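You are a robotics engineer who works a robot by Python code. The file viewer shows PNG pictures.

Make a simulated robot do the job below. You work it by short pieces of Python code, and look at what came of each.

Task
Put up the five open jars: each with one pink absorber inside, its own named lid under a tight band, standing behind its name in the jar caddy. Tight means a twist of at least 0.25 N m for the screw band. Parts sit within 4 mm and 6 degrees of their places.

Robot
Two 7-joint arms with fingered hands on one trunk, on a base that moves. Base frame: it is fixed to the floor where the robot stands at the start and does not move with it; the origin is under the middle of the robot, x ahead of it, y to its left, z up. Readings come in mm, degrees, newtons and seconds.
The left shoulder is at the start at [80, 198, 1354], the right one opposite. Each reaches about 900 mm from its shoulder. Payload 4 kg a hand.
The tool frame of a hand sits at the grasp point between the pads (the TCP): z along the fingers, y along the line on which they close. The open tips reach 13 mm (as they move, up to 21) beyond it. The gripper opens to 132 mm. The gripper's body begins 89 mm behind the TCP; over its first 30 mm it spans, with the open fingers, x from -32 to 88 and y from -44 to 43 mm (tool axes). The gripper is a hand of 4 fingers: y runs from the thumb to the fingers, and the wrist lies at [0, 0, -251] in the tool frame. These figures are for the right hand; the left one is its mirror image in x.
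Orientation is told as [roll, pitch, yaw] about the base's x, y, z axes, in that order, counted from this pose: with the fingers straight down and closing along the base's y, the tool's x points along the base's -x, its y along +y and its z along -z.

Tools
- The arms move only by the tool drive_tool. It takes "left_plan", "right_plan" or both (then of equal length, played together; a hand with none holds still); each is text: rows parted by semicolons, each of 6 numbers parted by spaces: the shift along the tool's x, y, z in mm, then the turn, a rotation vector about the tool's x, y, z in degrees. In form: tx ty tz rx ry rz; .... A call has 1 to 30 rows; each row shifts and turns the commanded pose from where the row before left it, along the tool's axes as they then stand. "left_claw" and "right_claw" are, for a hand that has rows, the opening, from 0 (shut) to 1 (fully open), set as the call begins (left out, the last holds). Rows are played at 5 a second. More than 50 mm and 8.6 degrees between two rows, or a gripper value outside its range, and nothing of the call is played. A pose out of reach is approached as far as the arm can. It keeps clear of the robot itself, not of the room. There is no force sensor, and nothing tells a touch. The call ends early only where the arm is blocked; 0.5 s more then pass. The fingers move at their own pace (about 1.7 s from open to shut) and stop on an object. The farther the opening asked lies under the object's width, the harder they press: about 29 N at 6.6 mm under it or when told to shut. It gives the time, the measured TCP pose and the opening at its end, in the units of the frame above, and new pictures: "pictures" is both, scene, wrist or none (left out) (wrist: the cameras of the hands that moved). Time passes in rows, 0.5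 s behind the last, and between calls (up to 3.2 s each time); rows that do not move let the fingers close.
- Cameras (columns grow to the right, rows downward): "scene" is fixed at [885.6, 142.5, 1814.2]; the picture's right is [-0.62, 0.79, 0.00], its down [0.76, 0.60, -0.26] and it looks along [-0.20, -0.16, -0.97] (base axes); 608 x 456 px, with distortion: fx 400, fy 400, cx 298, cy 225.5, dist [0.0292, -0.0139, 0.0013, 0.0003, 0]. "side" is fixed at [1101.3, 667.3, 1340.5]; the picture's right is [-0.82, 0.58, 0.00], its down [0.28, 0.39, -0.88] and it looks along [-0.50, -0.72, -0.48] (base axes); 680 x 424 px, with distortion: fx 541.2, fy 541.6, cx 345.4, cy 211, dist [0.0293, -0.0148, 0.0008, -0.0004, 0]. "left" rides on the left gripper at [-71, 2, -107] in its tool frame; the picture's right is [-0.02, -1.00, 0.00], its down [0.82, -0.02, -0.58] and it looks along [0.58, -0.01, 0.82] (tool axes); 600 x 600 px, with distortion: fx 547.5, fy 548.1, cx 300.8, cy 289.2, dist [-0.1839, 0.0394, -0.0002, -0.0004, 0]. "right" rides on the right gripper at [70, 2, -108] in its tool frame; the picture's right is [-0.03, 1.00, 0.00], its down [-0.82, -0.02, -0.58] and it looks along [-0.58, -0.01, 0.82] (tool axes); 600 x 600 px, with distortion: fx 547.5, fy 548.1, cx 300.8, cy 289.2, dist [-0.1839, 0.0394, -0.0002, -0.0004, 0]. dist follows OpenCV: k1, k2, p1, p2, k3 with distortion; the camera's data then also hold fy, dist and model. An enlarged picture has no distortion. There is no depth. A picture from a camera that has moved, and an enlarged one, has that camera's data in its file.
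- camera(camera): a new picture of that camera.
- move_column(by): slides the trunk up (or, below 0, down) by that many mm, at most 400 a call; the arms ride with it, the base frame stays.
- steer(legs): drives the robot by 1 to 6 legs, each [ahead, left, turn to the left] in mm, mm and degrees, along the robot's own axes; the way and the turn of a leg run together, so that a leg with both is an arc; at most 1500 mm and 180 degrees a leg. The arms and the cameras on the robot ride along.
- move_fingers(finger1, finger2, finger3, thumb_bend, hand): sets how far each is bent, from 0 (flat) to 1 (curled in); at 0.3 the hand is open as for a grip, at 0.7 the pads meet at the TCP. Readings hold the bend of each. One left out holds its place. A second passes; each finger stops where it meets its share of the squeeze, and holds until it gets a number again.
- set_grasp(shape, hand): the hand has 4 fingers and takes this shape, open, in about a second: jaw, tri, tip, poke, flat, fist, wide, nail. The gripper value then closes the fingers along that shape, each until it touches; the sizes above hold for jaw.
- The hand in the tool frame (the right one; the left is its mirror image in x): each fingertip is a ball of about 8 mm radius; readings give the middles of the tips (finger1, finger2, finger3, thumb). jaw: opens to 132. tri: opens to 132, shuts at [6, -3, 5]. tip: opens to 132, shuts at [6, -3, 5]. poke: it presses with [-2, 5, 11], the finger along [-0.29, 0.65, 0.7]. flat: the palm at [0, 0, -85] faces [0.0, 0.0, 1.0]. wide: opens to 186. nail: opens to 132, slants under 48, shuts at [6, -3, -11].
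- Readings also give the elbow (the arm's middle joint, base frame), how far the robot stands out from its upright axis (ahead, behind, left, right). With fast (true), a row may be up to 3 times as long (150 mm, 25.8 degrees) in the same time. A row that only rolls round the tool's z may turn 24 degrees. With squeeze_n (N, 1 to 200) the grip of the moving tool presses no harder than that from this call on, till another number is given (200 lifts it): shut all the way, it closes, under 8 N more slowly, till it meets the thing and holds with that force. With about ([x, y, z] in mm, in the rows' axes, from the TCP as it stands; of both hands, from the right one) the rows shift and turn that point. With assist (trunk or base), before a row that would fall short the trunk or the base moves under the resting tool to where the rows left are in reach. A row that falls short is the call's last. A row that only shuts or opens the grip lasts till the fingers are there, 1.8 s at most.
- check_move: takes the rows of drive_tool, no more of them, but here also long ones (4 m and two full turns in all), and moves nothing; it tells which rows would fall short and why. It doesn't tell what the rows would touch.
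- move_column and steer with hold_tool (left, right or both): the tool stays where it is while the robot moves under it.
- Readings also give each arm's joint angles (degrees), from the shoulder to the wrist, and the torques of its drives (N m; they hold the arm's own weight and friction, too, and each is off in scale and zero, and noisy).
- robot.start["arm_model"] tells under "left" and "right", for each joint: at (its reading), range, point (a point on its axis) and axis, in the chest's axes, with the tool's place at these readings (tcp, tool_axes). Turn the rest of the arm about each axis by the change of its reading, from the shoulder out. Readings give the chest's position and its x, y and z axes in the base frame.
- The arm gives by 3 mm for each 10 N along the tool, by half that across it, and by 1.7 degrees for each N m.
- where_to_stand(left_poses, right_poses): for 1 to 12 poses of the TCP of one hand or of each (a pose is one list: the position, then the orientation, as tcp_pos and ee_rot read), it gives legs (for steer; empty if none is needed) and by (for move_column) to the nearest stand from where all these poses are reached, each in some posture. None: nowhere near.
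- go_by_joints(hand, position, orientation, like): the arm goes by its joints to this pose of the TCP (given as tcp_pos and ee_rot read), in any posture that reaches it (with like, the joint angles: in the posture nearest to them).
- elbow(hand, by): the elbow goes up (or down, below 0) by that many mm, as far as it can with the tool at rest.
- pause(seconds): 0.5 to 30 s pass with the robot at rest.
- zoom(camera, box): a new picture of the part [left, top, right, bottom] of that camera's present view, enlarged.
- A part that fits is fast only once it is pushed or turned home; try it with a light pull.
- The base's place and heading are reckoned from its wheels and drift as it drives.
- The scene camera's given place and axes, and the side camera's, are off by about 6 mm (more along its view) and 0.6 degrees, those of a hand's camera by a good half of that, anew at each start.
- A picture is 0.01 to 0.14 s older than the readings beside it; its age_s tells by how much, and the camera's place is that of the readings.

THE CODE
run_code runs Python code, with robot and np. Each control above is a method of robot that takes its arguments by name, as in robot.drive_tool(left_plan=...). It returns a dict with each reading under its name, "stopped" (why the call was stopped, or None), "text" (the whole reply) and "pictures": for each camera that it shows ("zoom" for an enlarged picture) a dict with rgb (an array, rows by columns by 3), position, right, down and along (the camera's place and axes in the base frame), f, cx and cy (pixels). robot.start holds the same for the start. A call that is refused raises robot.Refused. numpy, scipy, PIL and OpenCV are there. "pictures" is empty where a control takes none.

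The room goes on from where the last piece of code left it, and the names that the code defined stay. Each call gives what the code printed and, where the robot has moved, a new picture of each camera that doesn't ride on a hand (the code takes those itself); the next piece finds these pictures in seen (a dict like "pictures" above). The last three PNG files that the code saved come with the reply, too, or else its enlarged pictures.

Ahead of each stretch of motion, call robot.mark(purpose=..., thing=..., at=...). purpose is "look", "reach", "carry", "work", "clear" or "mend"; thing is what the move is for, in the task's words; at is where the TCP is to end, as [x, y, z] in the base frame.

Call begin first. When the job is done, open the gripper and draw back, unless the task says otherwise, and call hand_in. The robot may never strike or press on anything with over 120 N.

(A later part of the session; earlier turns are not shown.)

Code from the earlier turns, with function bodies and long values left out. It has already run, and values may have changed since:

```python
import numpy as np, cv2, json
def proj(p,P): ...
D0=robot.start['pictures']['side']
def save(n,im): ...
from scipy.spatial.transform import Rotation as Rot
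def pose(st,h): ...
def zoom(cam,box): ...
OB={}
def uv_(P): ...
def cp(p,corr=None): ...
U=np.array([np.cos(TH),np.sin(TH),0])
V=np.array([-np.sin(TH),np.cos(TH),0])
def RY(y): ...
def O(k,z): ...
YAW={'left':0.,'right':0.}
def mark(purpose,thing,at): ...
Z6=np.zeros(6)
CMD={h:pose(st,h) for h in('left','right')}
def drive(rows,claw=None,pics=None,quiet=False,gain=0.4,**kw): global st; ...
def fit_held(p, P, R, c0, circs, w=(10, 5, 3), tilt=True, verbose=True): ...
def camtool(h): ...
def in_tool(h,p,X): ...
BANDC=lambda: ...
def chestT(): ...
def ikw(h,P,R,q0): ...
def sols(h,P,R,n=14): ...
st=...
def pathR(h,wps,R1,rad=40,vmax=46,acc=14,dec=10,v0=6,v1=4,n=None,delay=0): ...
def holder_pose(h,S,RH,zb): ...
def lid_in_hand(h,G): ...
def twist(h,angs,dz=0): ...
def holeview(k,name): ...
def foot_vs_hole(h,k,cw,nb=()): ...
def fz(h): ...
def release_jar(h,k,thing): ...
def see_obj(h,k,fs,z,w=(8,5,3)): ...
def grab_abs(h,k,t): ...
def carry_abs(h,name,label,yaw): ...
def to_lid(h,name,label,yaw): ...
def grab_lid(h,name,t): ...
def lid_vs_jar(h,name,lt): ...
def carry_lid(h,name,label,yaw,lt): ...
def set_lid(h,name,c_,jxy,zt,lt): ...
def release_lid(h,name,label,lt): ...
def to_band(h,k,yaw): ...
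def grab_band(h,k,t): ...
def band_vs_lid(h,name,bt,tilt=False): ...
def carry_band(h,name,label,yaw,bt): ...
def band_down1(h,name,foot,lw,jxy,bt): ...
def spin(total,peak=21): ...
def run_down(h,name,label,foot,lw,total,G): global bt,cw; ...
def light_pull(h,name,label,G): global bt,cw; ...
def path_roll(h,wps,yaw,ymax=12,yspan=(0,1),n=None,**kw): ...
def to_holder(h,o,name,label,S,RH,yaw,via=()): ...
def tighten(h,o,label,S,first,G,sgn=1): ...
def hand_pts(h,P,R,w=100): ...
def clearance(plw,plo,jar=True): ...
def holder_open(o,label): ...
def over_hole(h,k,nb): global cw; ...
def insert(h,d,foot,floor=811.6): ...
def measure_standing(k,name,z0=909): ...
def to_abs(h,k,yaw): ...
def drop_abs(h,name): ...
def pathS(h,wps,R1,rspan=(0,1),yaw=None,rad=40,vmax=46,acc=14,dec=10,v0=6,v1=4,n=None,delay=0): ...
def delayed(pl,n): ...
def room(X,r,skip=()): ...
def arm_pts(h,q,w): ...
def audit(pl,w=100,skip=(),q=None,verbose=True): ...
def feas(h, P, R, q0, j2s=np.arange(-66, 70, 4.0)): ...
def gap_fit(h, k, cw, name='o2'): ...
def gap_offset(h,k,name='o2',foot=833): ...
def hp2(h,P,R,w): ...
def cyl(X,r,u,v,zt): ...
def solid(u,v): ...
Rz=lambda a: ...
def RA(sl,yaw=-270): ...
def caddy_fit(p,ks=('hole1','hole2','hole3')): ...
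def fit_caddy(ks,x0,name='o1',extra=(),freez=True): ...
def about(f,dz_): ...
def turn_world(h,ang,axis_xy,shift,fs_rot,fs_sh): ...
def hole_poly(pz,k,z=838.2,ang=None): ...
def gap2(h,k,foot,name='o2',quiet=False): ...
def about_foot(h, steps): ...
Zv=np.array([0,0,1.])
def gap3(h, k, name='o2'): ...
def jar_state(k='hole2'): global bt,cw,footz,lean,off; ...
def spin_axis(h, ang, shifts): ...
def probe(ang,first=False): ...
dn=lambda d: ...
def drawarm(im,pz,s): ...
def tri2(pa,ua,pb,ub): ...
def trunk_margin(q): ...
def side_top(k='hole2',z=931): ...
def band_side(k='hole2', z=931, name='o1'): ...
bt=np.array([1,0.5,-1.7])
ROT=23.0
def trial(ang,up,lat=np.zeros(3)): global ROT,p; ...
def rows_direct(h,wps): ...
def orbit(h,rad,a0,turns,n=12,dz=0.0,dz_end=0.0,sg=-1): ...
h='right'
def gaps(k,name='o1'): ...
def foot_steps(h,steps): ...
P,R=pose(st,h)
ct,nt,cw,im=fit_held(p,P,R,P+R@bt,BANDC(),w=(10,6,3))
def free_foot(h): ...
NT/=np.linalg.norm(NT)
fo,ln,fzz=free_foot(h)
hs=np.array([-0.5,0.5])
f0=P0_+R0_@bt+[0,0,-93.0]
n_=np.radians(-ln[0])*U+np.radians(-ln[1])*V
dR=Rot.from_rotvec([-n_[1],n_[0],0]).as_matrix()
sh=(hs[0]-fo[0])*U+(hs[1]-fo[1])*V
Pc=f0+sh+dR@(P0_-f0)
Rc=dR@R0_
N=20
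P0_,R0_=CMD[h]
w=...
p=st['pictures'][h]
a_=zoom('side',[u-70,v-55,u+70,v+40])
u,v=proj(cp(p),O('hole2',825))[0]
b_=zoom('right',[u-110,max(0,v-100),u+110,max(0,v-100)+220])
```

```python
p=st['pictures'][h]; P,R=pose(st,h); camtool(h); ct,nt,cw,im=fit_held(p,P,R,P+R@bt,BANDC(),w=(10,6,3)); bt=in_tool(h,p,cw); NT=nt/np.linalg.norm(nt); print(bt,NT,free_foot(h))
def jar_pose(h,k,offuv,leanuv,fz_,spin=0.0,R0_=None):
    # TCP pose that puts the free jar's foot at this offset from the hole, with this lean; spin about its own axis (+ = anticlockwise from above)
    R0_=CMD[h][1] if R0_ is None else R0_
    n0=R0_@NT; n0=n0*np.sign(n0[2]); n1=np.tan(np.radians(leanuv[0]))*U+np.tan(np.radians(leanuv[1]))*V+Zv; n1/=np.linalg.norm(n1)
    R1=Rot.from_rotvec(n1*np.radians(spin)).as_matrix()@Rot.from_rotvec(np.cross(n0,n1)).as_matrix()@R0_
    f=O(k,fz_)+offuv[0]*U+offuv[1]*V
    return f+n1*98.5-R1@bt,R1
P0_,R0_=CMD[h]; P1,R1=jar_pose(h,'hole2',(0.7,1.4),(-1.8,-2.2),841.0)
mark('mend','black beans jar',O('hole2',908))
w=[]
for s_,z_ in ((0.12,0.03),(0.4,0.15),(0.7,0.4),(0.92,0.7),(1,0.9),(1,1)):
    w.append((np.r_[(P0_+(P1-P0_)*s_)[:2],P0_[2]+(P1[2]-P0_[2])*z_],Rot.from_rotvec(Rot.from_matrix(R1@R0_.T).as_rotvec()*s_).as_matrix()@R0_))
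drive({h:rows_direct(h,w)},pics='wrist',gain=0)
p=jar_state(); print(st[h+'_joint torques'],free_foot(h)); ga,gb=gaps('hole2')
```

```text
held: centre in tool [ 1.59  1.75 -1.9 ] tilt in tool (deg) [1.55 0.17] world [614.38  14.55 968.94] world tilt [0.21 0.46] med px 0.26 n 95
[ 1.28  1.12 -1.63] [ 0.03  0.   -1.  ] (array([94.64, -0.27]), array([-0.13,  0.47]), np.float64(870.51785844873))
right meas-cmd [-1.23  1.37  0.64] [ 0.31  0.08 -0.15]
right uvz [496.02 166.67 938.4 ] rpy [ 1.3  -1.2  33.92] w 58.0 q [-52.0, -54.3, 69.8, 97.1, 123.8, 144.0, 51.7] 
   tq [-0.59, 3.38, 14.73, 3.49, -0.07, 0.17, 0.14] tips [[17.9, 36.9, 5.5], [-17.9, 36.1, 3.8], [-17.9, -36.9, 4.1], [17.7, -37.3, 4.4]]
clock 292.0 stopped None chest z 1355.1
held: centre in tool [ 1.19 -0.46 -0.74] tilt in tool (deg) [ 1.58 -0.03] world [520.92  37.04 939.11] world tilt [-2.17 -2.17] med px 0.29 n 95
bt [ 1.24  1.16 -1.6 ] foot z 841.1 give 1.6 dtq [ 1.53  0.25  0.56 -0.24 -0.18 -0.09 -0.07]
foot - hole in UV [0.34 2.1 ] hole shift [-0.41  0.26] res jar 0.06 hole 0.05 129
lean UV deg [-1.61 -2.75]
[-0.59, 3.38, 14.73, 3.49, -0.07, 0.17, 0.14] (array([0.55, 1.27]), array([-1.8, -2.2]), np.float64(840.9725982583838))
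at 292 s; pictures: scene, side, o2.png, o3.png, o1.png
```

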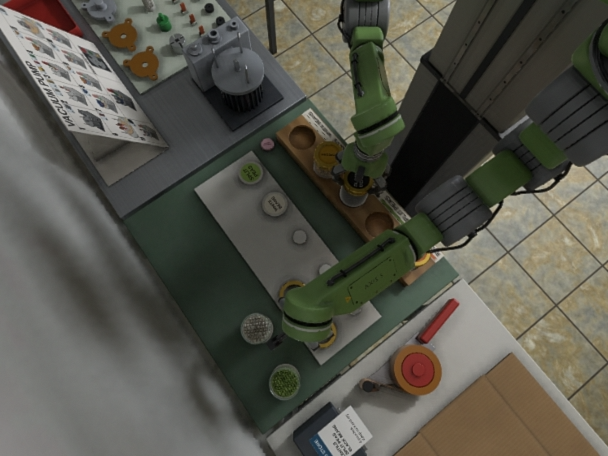

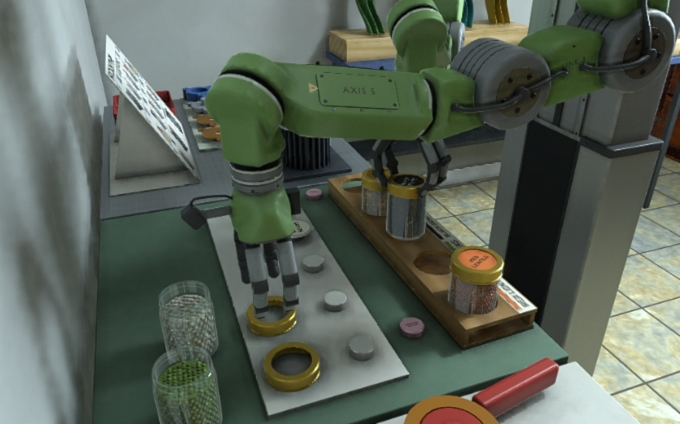

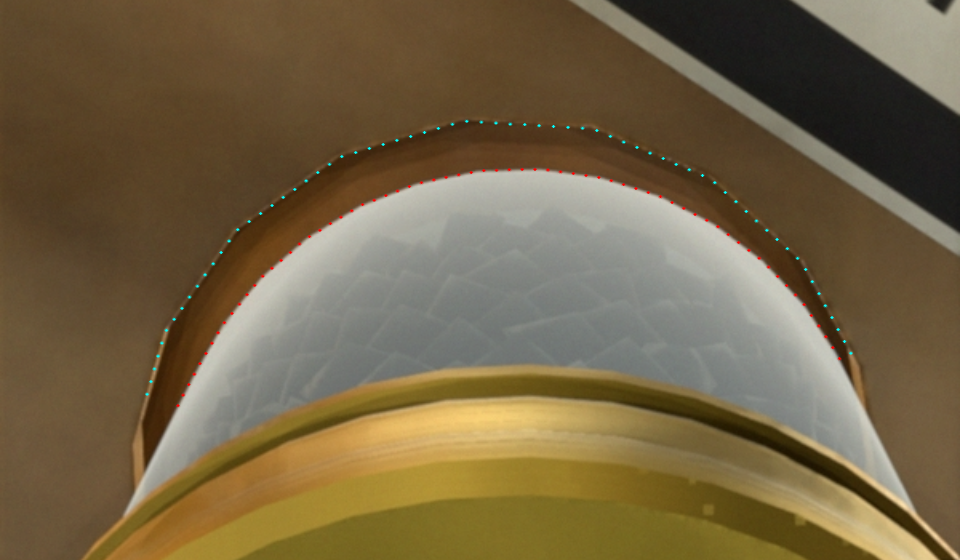

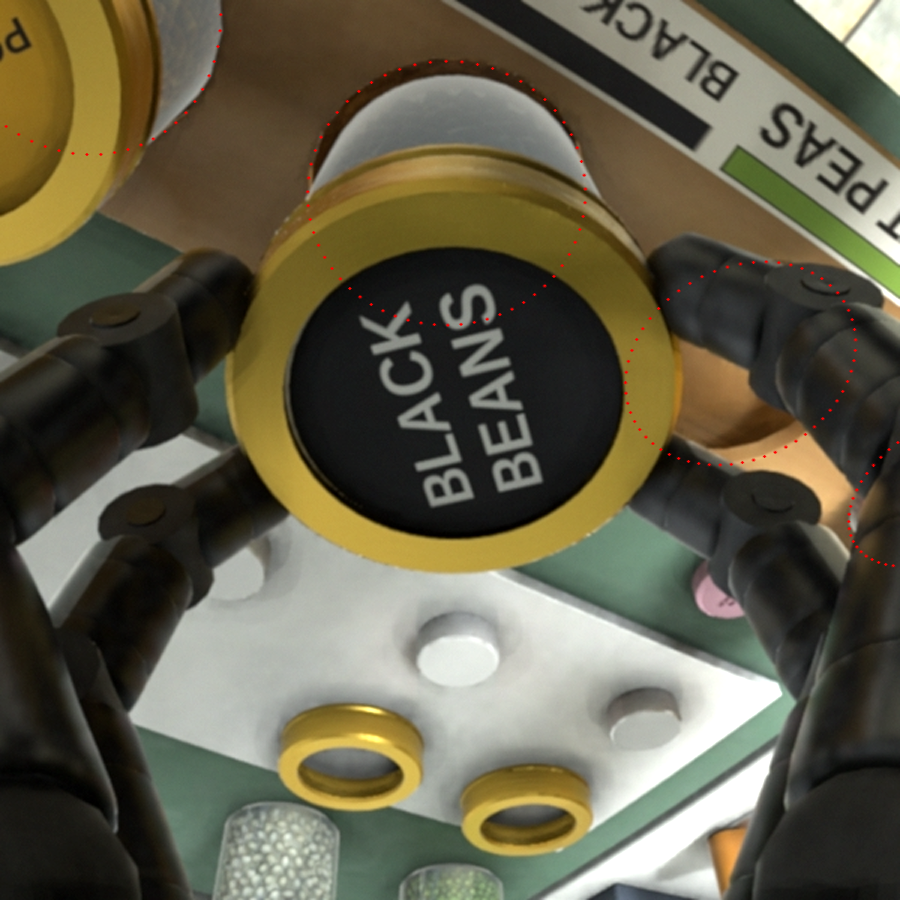

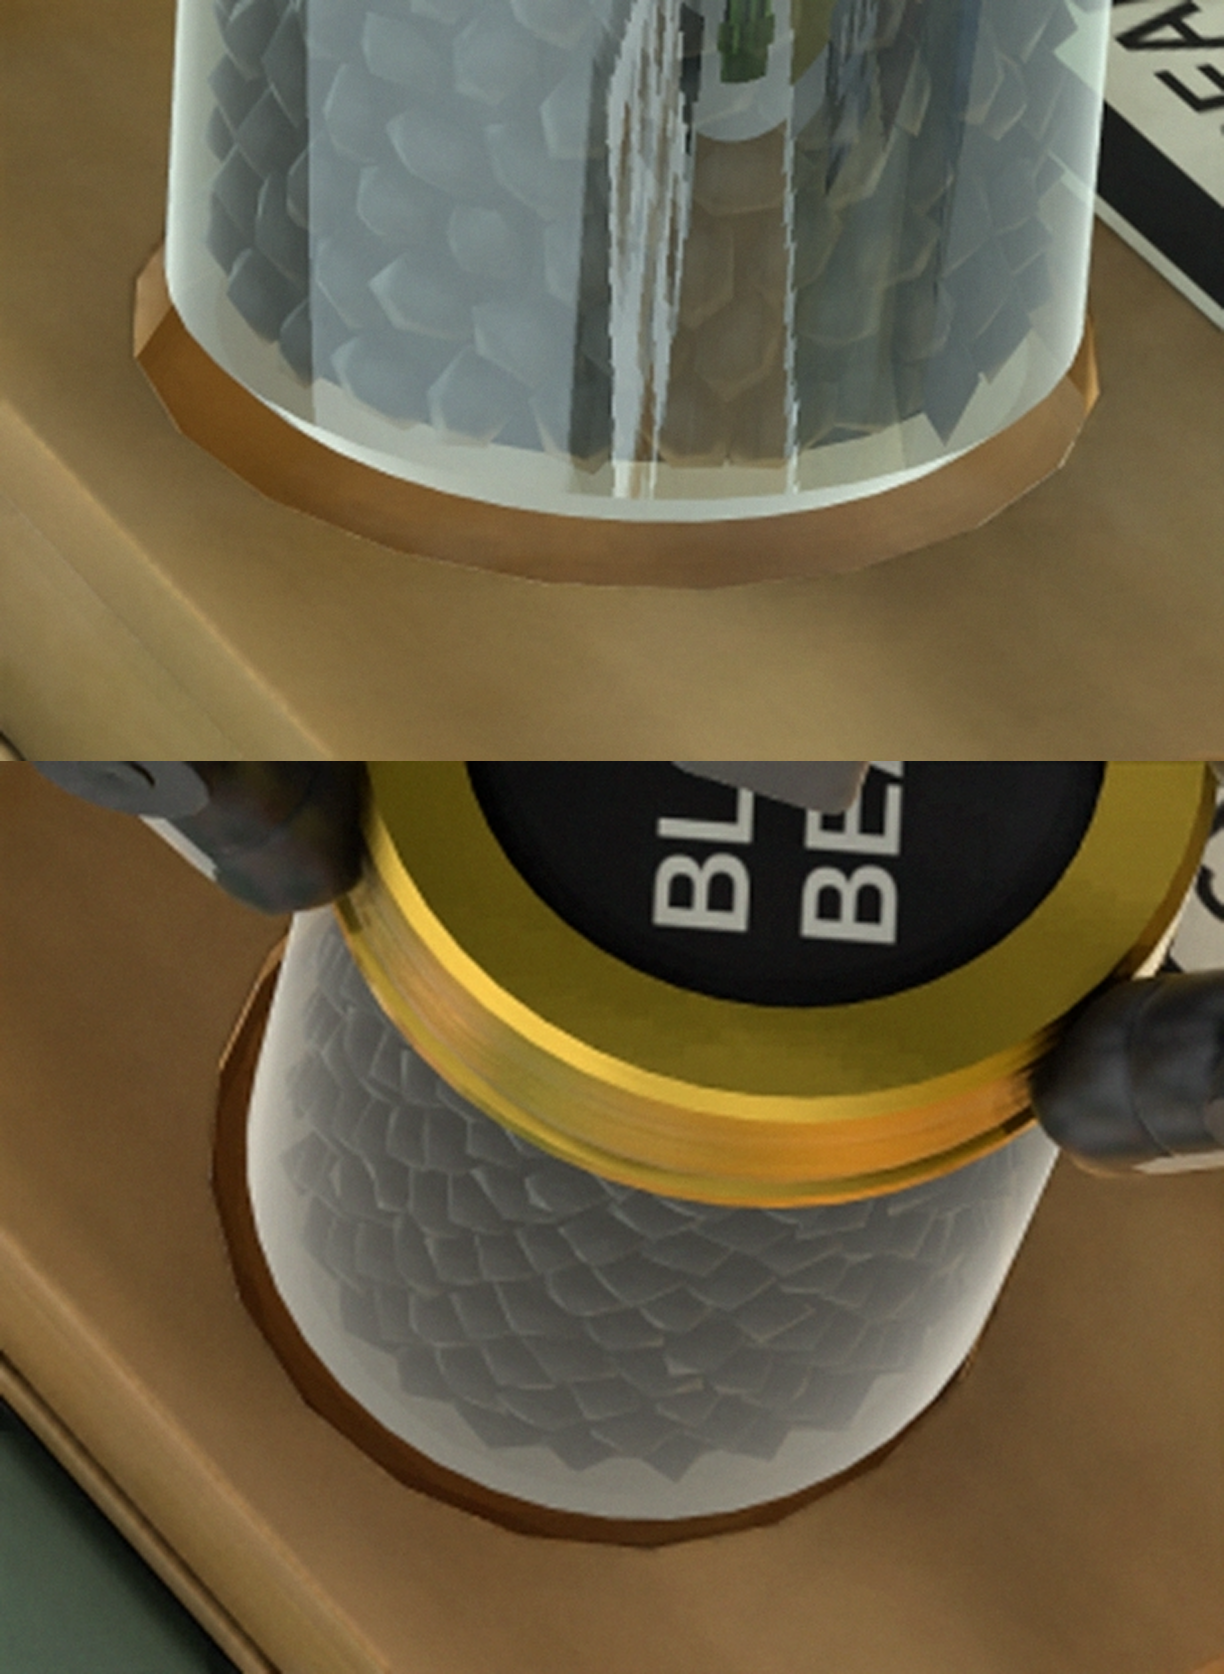

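```python
RB=CMD[h][1]; LN=(-1.8,-2.0)
seq=[((1.2,0.7),837.5,0),((1.2,0.6),834.0,0),((1.0,0.4),831.8,0),((-1.5,-2.5),830.6,-1),((-3.5,-5.5),830.0,-2.5)]+[((-3.5,-5.5),830.0-0.08*i,-2.5-2.0*i) for i in range(1,10)]
w=[jar_pose(h,'hole2',o_,LN,z_,s_,RB) for o_,z_,s_ in seq]; SP=seq[-1][2]
drive({h:rows_direct(h,w)},pics='wrist',gain=0); YAW[h]+=SP; ROT+=SP
p=jar_state(); print(ROT,st[h+'_joint torques'],free_foot(h)); ga,gb=gaps('hole2')
```

```text
right meas-cmd [-0.87  3.53  3.45] [ 0.42 -0.42  3.24]
right uvz [491.42 161.67 929.5 ] rpy [ 2.1  -1.1  16.82] w 56.3 q [-52.0, -52.2, 63.2, 101.5, 124.8, 143.1, 69.5] 
   tq [2.11, 1.03, 9.3, 2.22, -1.28, 0.25, 1.85] tips [[18.3, 35.0, 3.0], [-17.5, 40.4, 3.9], [-18.3, -37.3, 5.4], [17.7, -34.1, 5.4]]
clock 295.3 stopped None chest z 1357.9
held: centre in tool [-6.67  1.65 -3.24] tilt in tool (deg) [-14.49   1.14] world [522.73  36.   932.93] world tilt [13.45 -0.33] med px 0.81 n 57
bt [-6.54  2.2  -2.71] foot z 834.2 give 4.5 dtq [ 4.23 -2.1  -4.87 -1.51 -1.39 -0.01  1.64]
foot - hole in UV [0.11 0.38] hole shift [0.1  0.99] res jar 0.06 hole 0.06 124
lean UV deg [-0.55 -2.74]
21.5 [2.11, 1.03, 9.3, 2.22, -1.28, 0.25, 1.85] (array([ 3.66, -2.88]), array([-1.8, -2. ]), np.float64(830.50541386383))
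at 295 s; pictures: scene, side, o2.png, o3.png, o1.png
```

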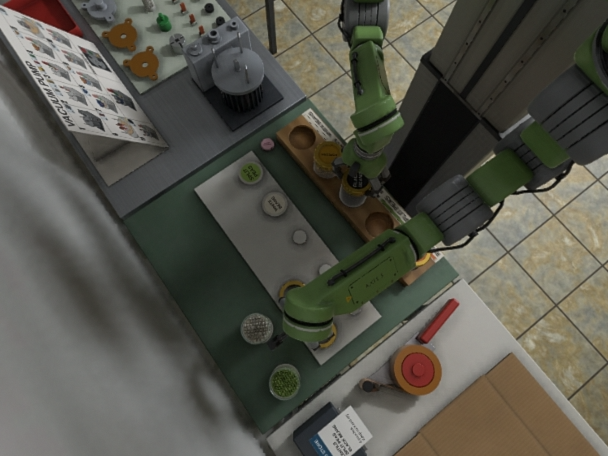

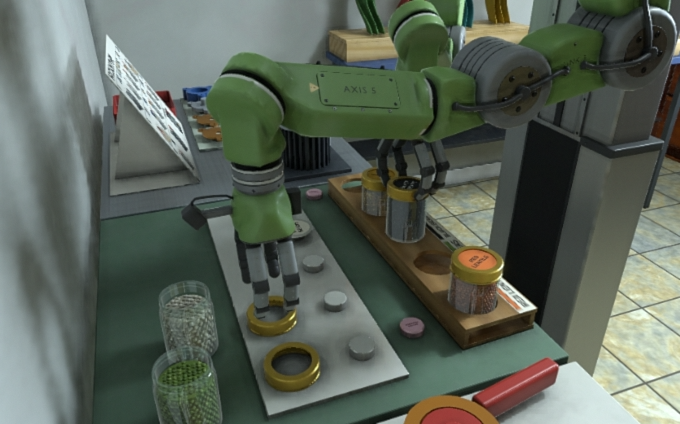

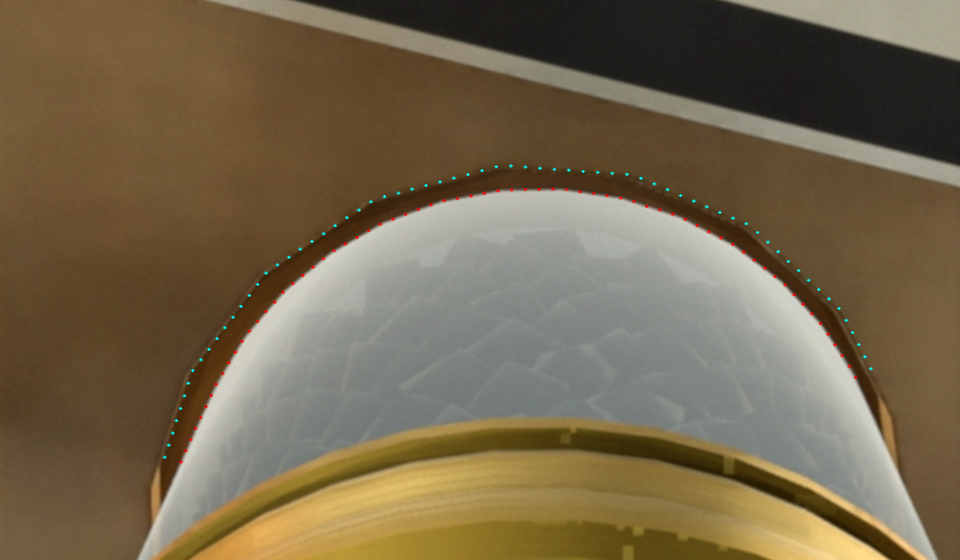

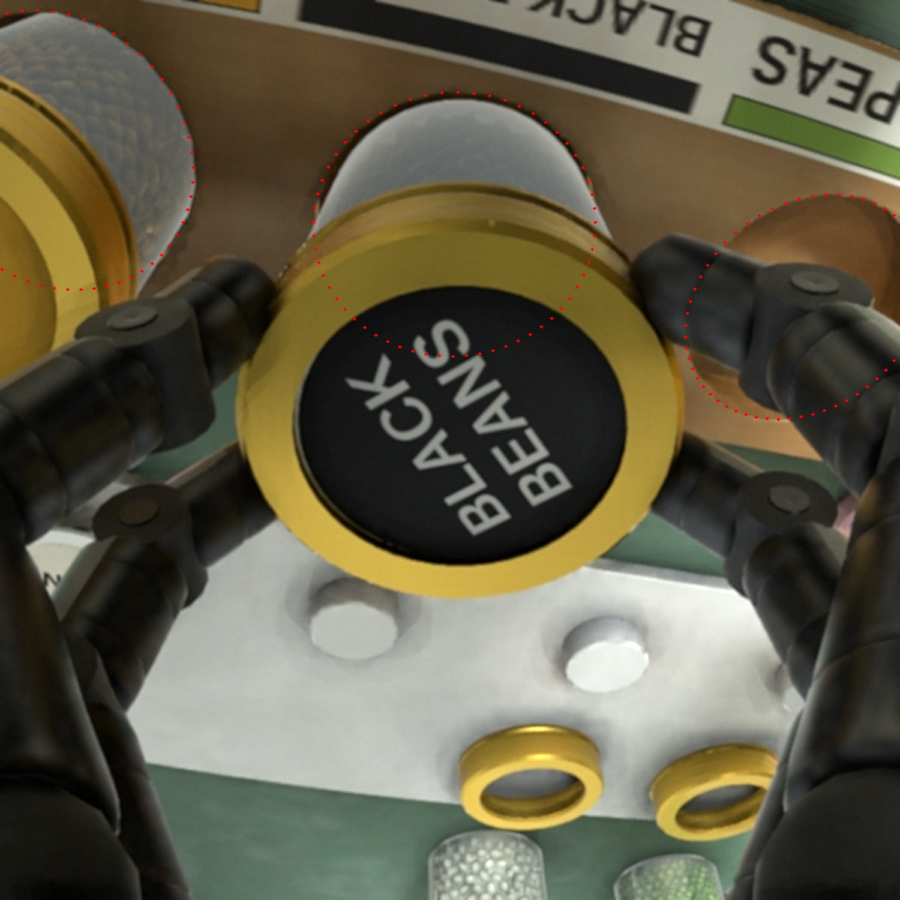

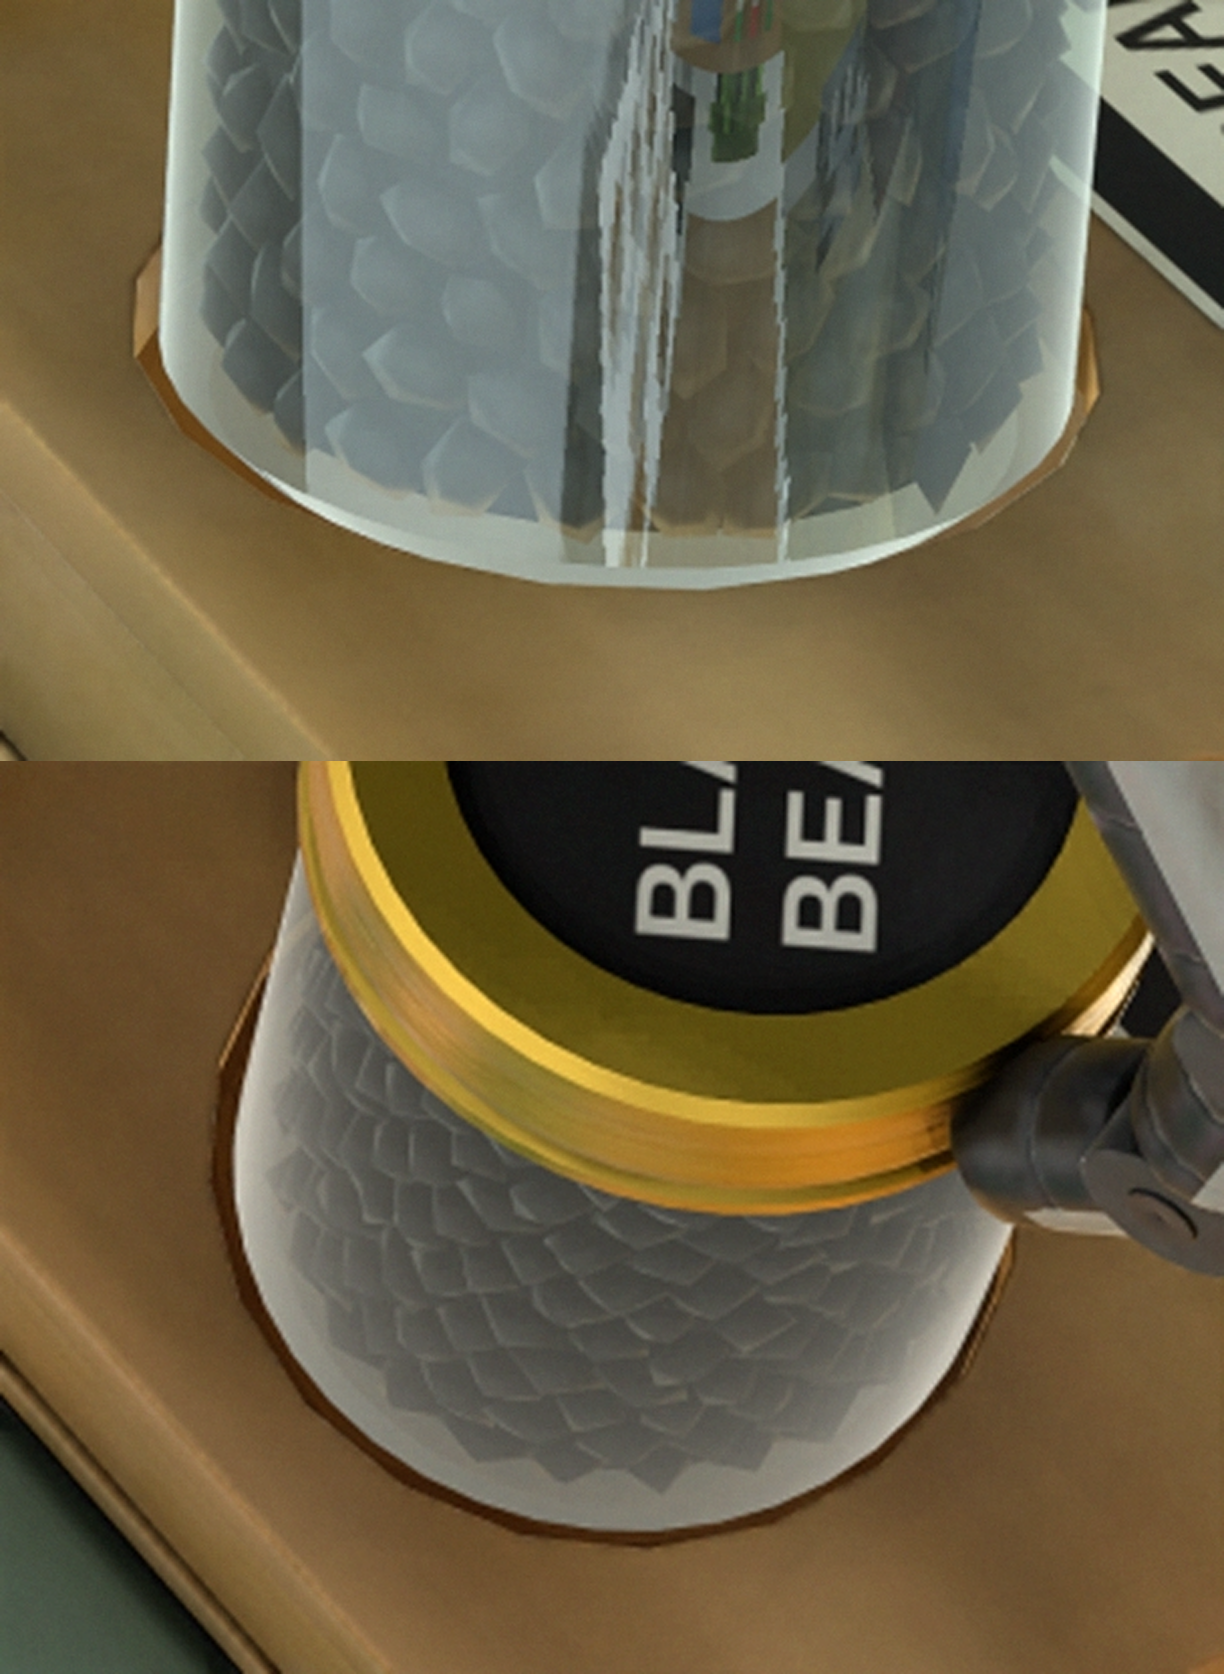

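```python
p=st['pictures'][h]; P,R=pose(st,h)
for g in ([-2.5,1.5,-2.0],[-3.5,1.8,-2.5]):
    ct,nt,cw,im=fit_held(p,P,R,P+R@np.array(g),BANDC(),w=(10,6,3)); print(in_tool(h,p,cw))
save('o1',im)
```

```text
held: centre in tool [-4.42  1.38 -3.18] tilt in tool (deg) [ 1.3  -0.28] world [520.5   35.64 932.81] world tilt [-2.3  -2.48] med px 0.29 n 96
[-4.3   1.94 -2.65]
held: centre in tool [-4.39  1.38 -3.22] tilt in tool (deg) [ 1.28 -0.27] world [520.47  35.64 932.85] world tilt [-2.28 -2.47] med px 0.26 n 96
[-4.27  1.94 -2.69]
at 295 s; pictures: o1.png
```

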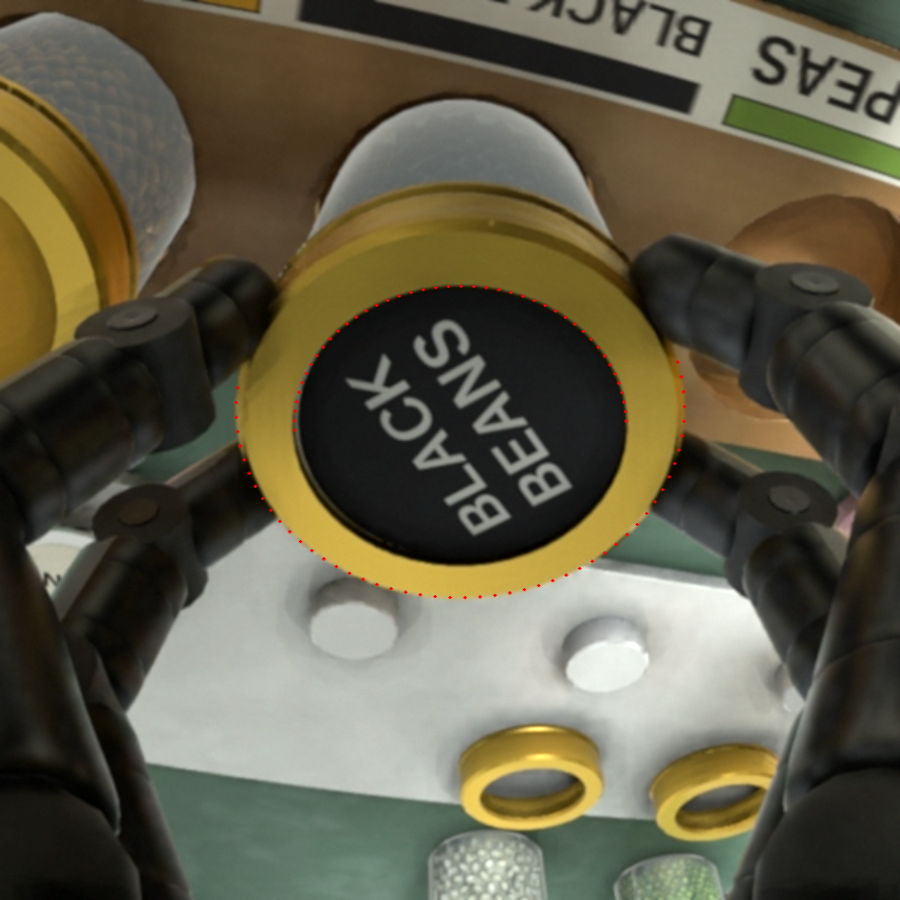

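```python
bt=in_tool(h,p,cw); Pm,Rm=pose(st,h); CW0=cw.copy()
Pn=Pm+np.array([0.5,-0.8,-0.3]); 
drive({h:rows_direct(h,[(Pn,Rm),(Pn,Rm)])},gain=0,quiet=True)
Pt=CW0+np.array([0.6,-0.4,-1.5]); Rt=RY(16.8)
YAW[h]=16.8
drive({h:rows_direct(h,[(Pn,Rm),(Pn,Rm),(0.5*(Pn+Pt),Rot.from_rotvec(Rot.from_matrix(Rt@Rm.T).as_rotvec()*0.5).as_matrix()@Rm),(Pt,Rt)])},claw={h:76},pics='wrist',gain=0)
p=st['pictures'][h]; P,R=pose(st,h); ct,nt,cw,im=fit_held(p,P,R,CW0,BANDC(),w=(14,8,4,3)); ct,nt,cw,im=fit_held(p,P,R,cw,BANDC(),w=(8,4,3)); bt=in_tool(h,p,cw)
p=jar_state(); ga,gb=gaps('hole2')
```

```text
right meas-cmd [-1.27  0.66  0.55] [-0.   -0.   -0.18]
right uvz [494.48 164.21 931.9 ] rpy [ 0.    0.   16.62] w 76.8 q [-53.0, -51.7, 67.1, 96.9, 120.7, 146.8, 67.3] 
   tq [-1.25, 2.81, 12.05, 3.21, -0.02, 0.09, 0.22] tips [[17.2, 45.9, 5.1], [-18.0, 45.7, 5.4], [-17.6, -45.8, 5.0], [18.2, -46.0, 6.0]]
clock 298.3 stopped None chest z 1357.8
held: centre in tool [ 0.52  0.43 -0.4 ] tilt in tool (deg) [ 2.57 -2.33] world [519.27  36.31 932.3 ] world tilt [-2.48 -2.43] med px 0.25 n 91
held: centre in tool [ 0.52  0.44 -0.39] tilt in tool (deg) [ 2.56 -2.36] world [519.27  36.32 932.29] world tilt [-2.47 -2.46] med px 0.26 n 92
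held: centre in tool [ 0.54  0.45 -0.45] tilt in tool (deg) [ 2.54 -2.26] world [519.25  36.33 932.35] world tilt [-2.45 -2.36] med px 0.25 n 94
bt [ 0.68 -0.06 -0.68] foot z 834.0 give 1.5 dtq [ 0.87 -0.32 -2.12 -0.52 -0.13 -0.17  0.01]
foot - hole in UV [-0.05  0.89] hole shift [-0.52  1.17] res jar 0.07 hole 0.06 108
lean UV deg [-2.17 -3.4 ]
at 298 s; pictures: scene, side, o2.png, o3.png, o1.png
```

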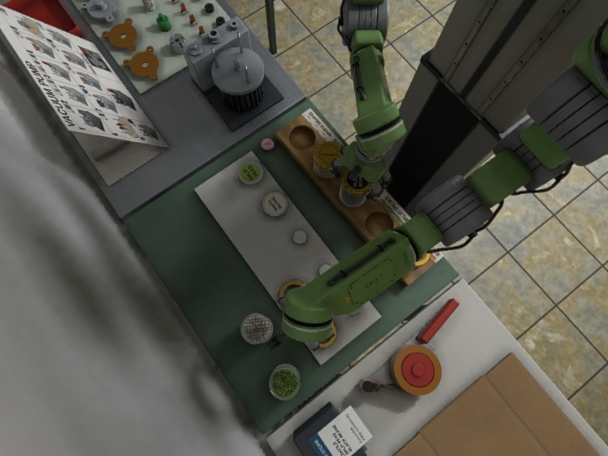

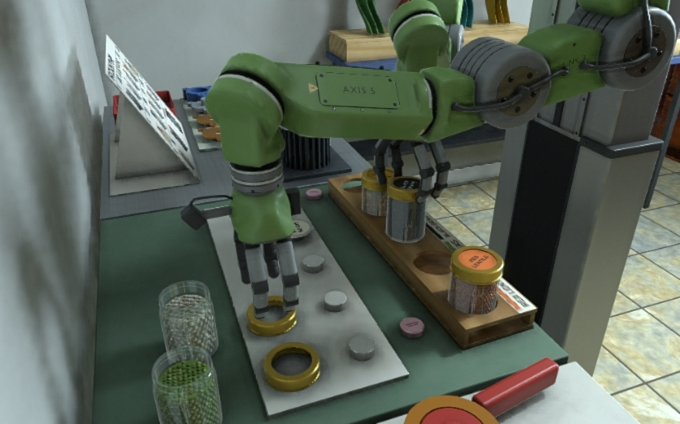

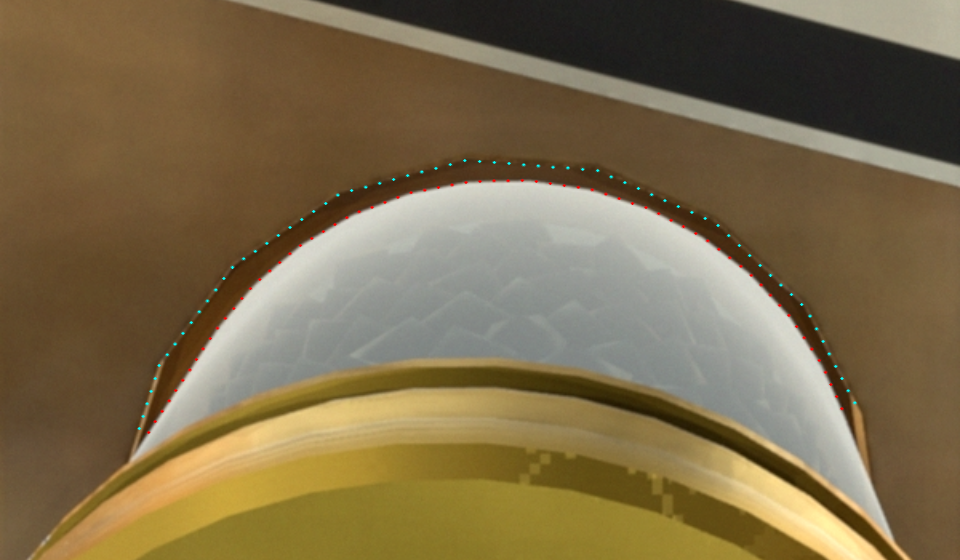

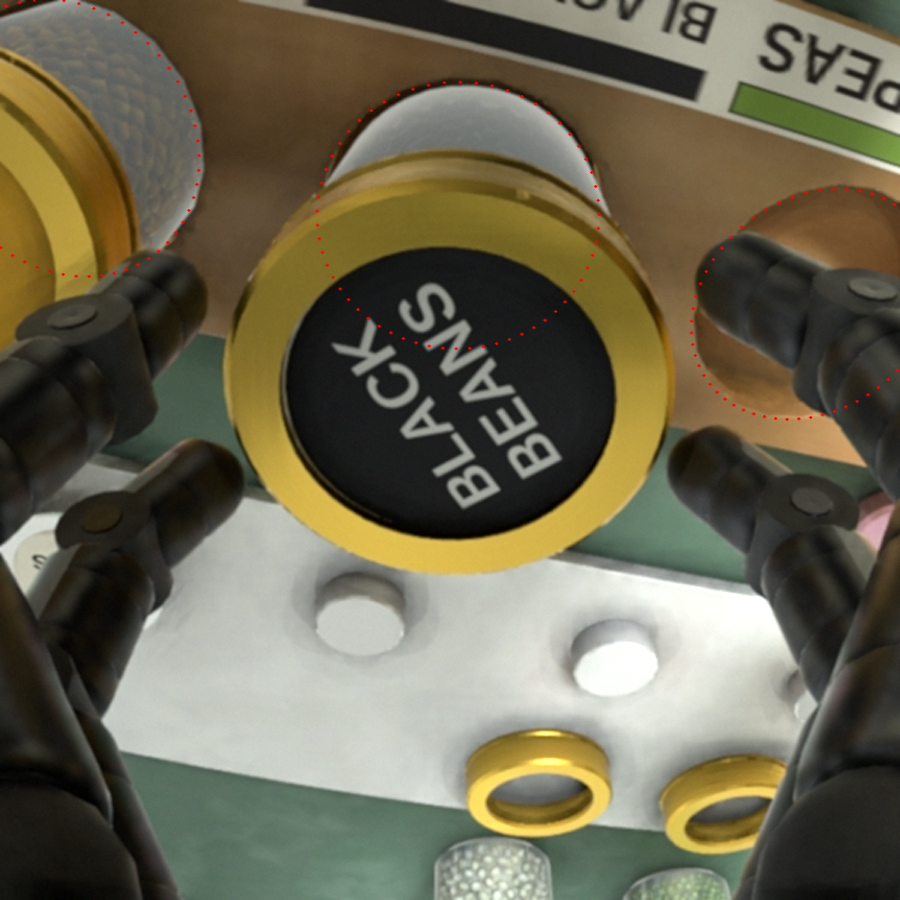

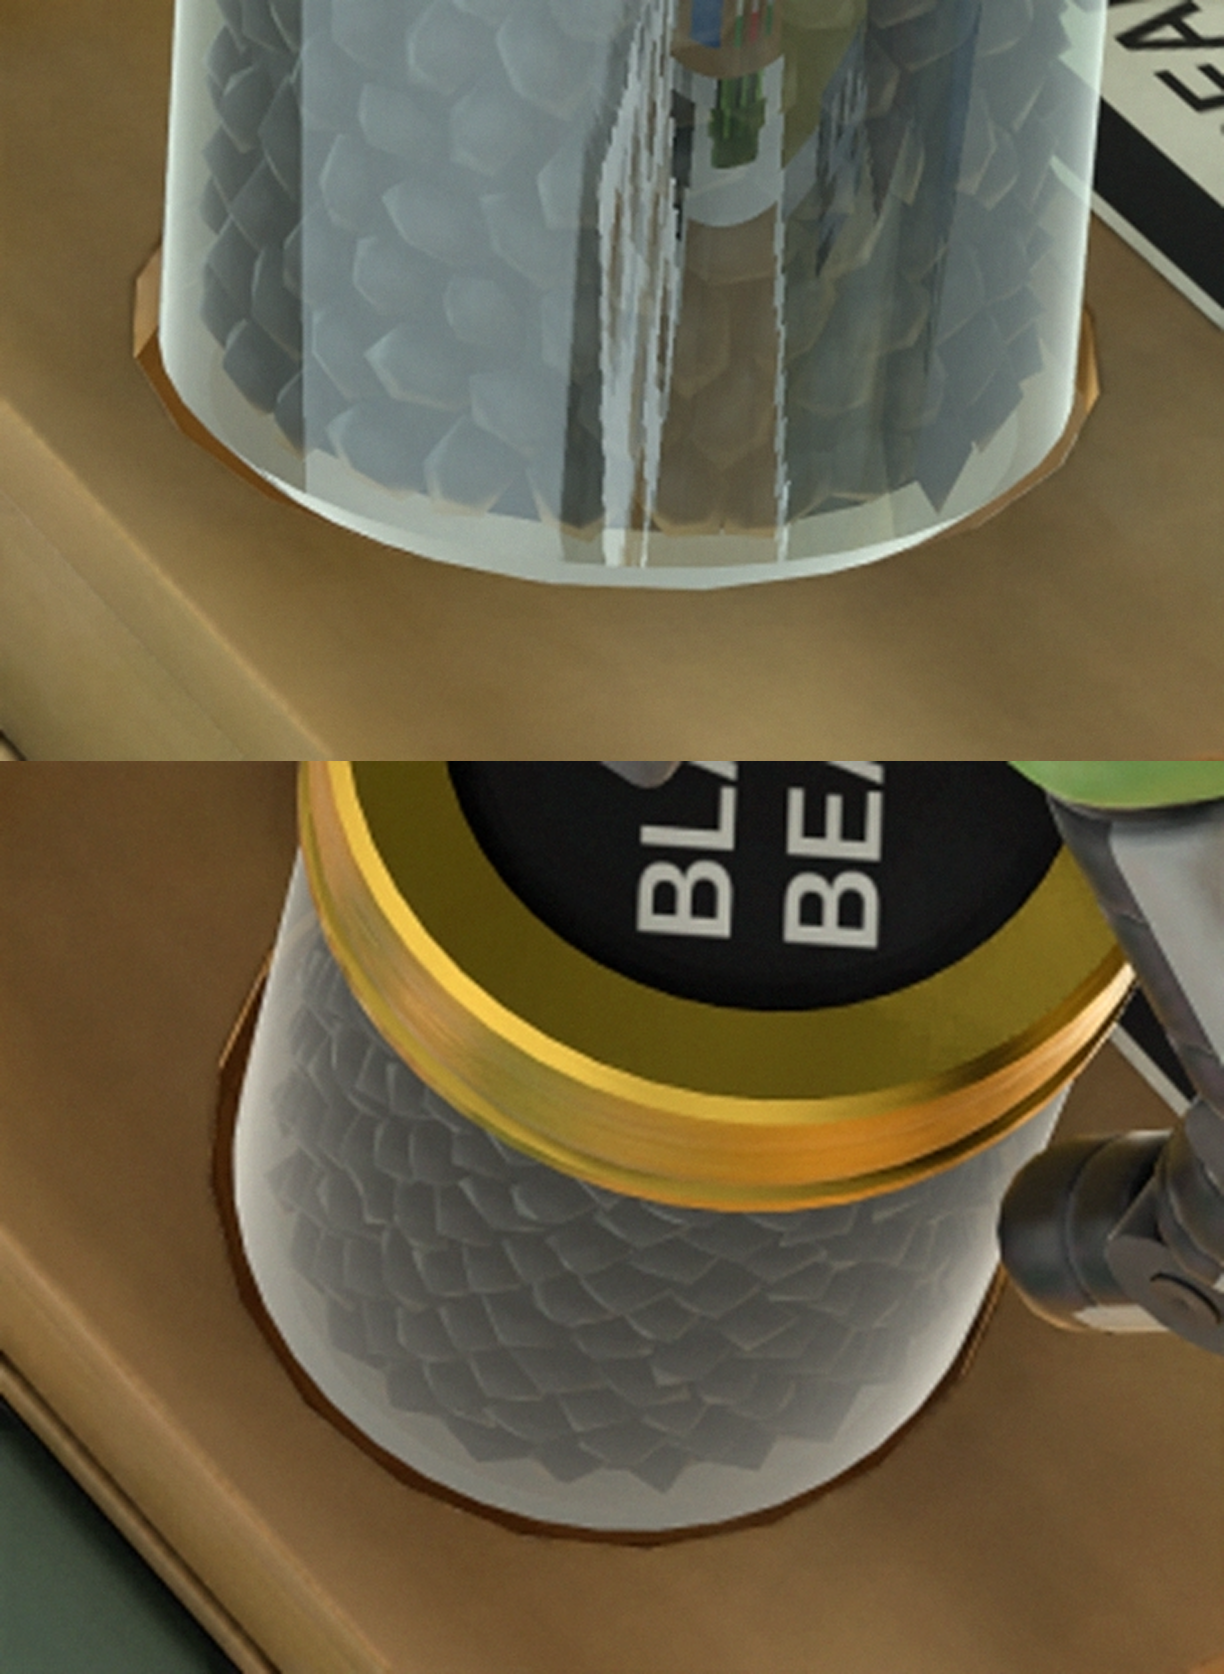

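```python
P0_,R0_=CMD[h]; n_=np.radians([-2.7,-2.6]); dR=Rot.from_rotvec([-n_[1],n_[0],0]).as_matrix()
Pg=P0_+R0_@np.array([0.4,0,0]); Rg=dR@R0_
drive({h:rows_direct(h,[(Pg,Rg)])},gain=0,quiet=True)
drive({h:[Z6]},claw={h:0},gain=0,quiet=True)
bt=np.array([0.3,0,-0.7]); NT=np.array([0,0,-1.0]); print(free_foot(h),st[h+'_grip_width'])
fo,ln,fzz=free_foot(h); RB=CMD[h][1]
seq=[(fo,ln*0.75,fzz+1.0),(fo,ln*0.4,fzz+2.0),(fo,ln*0.1,fzz+2.8),(fo,ln*0,fzz+3.4),(fo,ln*0,fzz+3.8)]
drive({h:rows_direct(h,[jar_pose(h,'hole2',o_,l_,z_,0,RB) for o_,l_,z_ in seq])},pics='wrist',gain=0)
p=jar_state(); print(st[h+'_joint torques'],free_foot(h)); ga,gb=gaps('hole2')
```

```text
(array([0.15, 0.67]), array([-1.97, -3.19]), np.float64(833.7381060844065)) 57.2
right meas-cmd [ 0.55  0.66 -0.04] [ 0.31 -0.19  0.02]
right uvz [499.06 169.73 935.3 ] rpy [ 0.3  -0.2  16.82] w 57.2 q [-52.9, -50.9, 67.8, 95.9, 120.2, 147.7, 66.5] 
   tq [-1.07, 3.85, 14.47, 4.42, -0.04, 0.07, 0.16] tips [[18.6, 36.0, 5.0], [-17.9, 35.9, 4.8], [-18.1, -36.7, 5.1], [19.2, -36.9, 4.9]]
clock 302.5 stopped None chest z 1357.2
held: centre in tool [ 2.02 -0.93 -2.41] tilt in tool (deg) [-0.28  0.17] world [523.61  39.08 937.7 ] world tilt [ 0.09 -0.12] med px 0.26 n 96
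bt [ 0.85  0.37 -2.35] foot z 839.2 give 1.0 dtq [ 1.05  0.72  0.3   0.69 -0.15 -0.19 -0.05]
foot - hole in UV [0.3 0.6] hole shift [-0.53  0.16] res jar 0.06 hole 0.03 123
lean UV deg [-0.35 -0.33]
[-1.07, 3.85, 14.47, 4.42, -0.04, 0.07, 0.16] (array([-0.48,  0.86]), array([-0., -0.]), np.float64(839.1855667038822))
at 303 s; pictures: scene, side, o2.png, o3.png, o1.png
```

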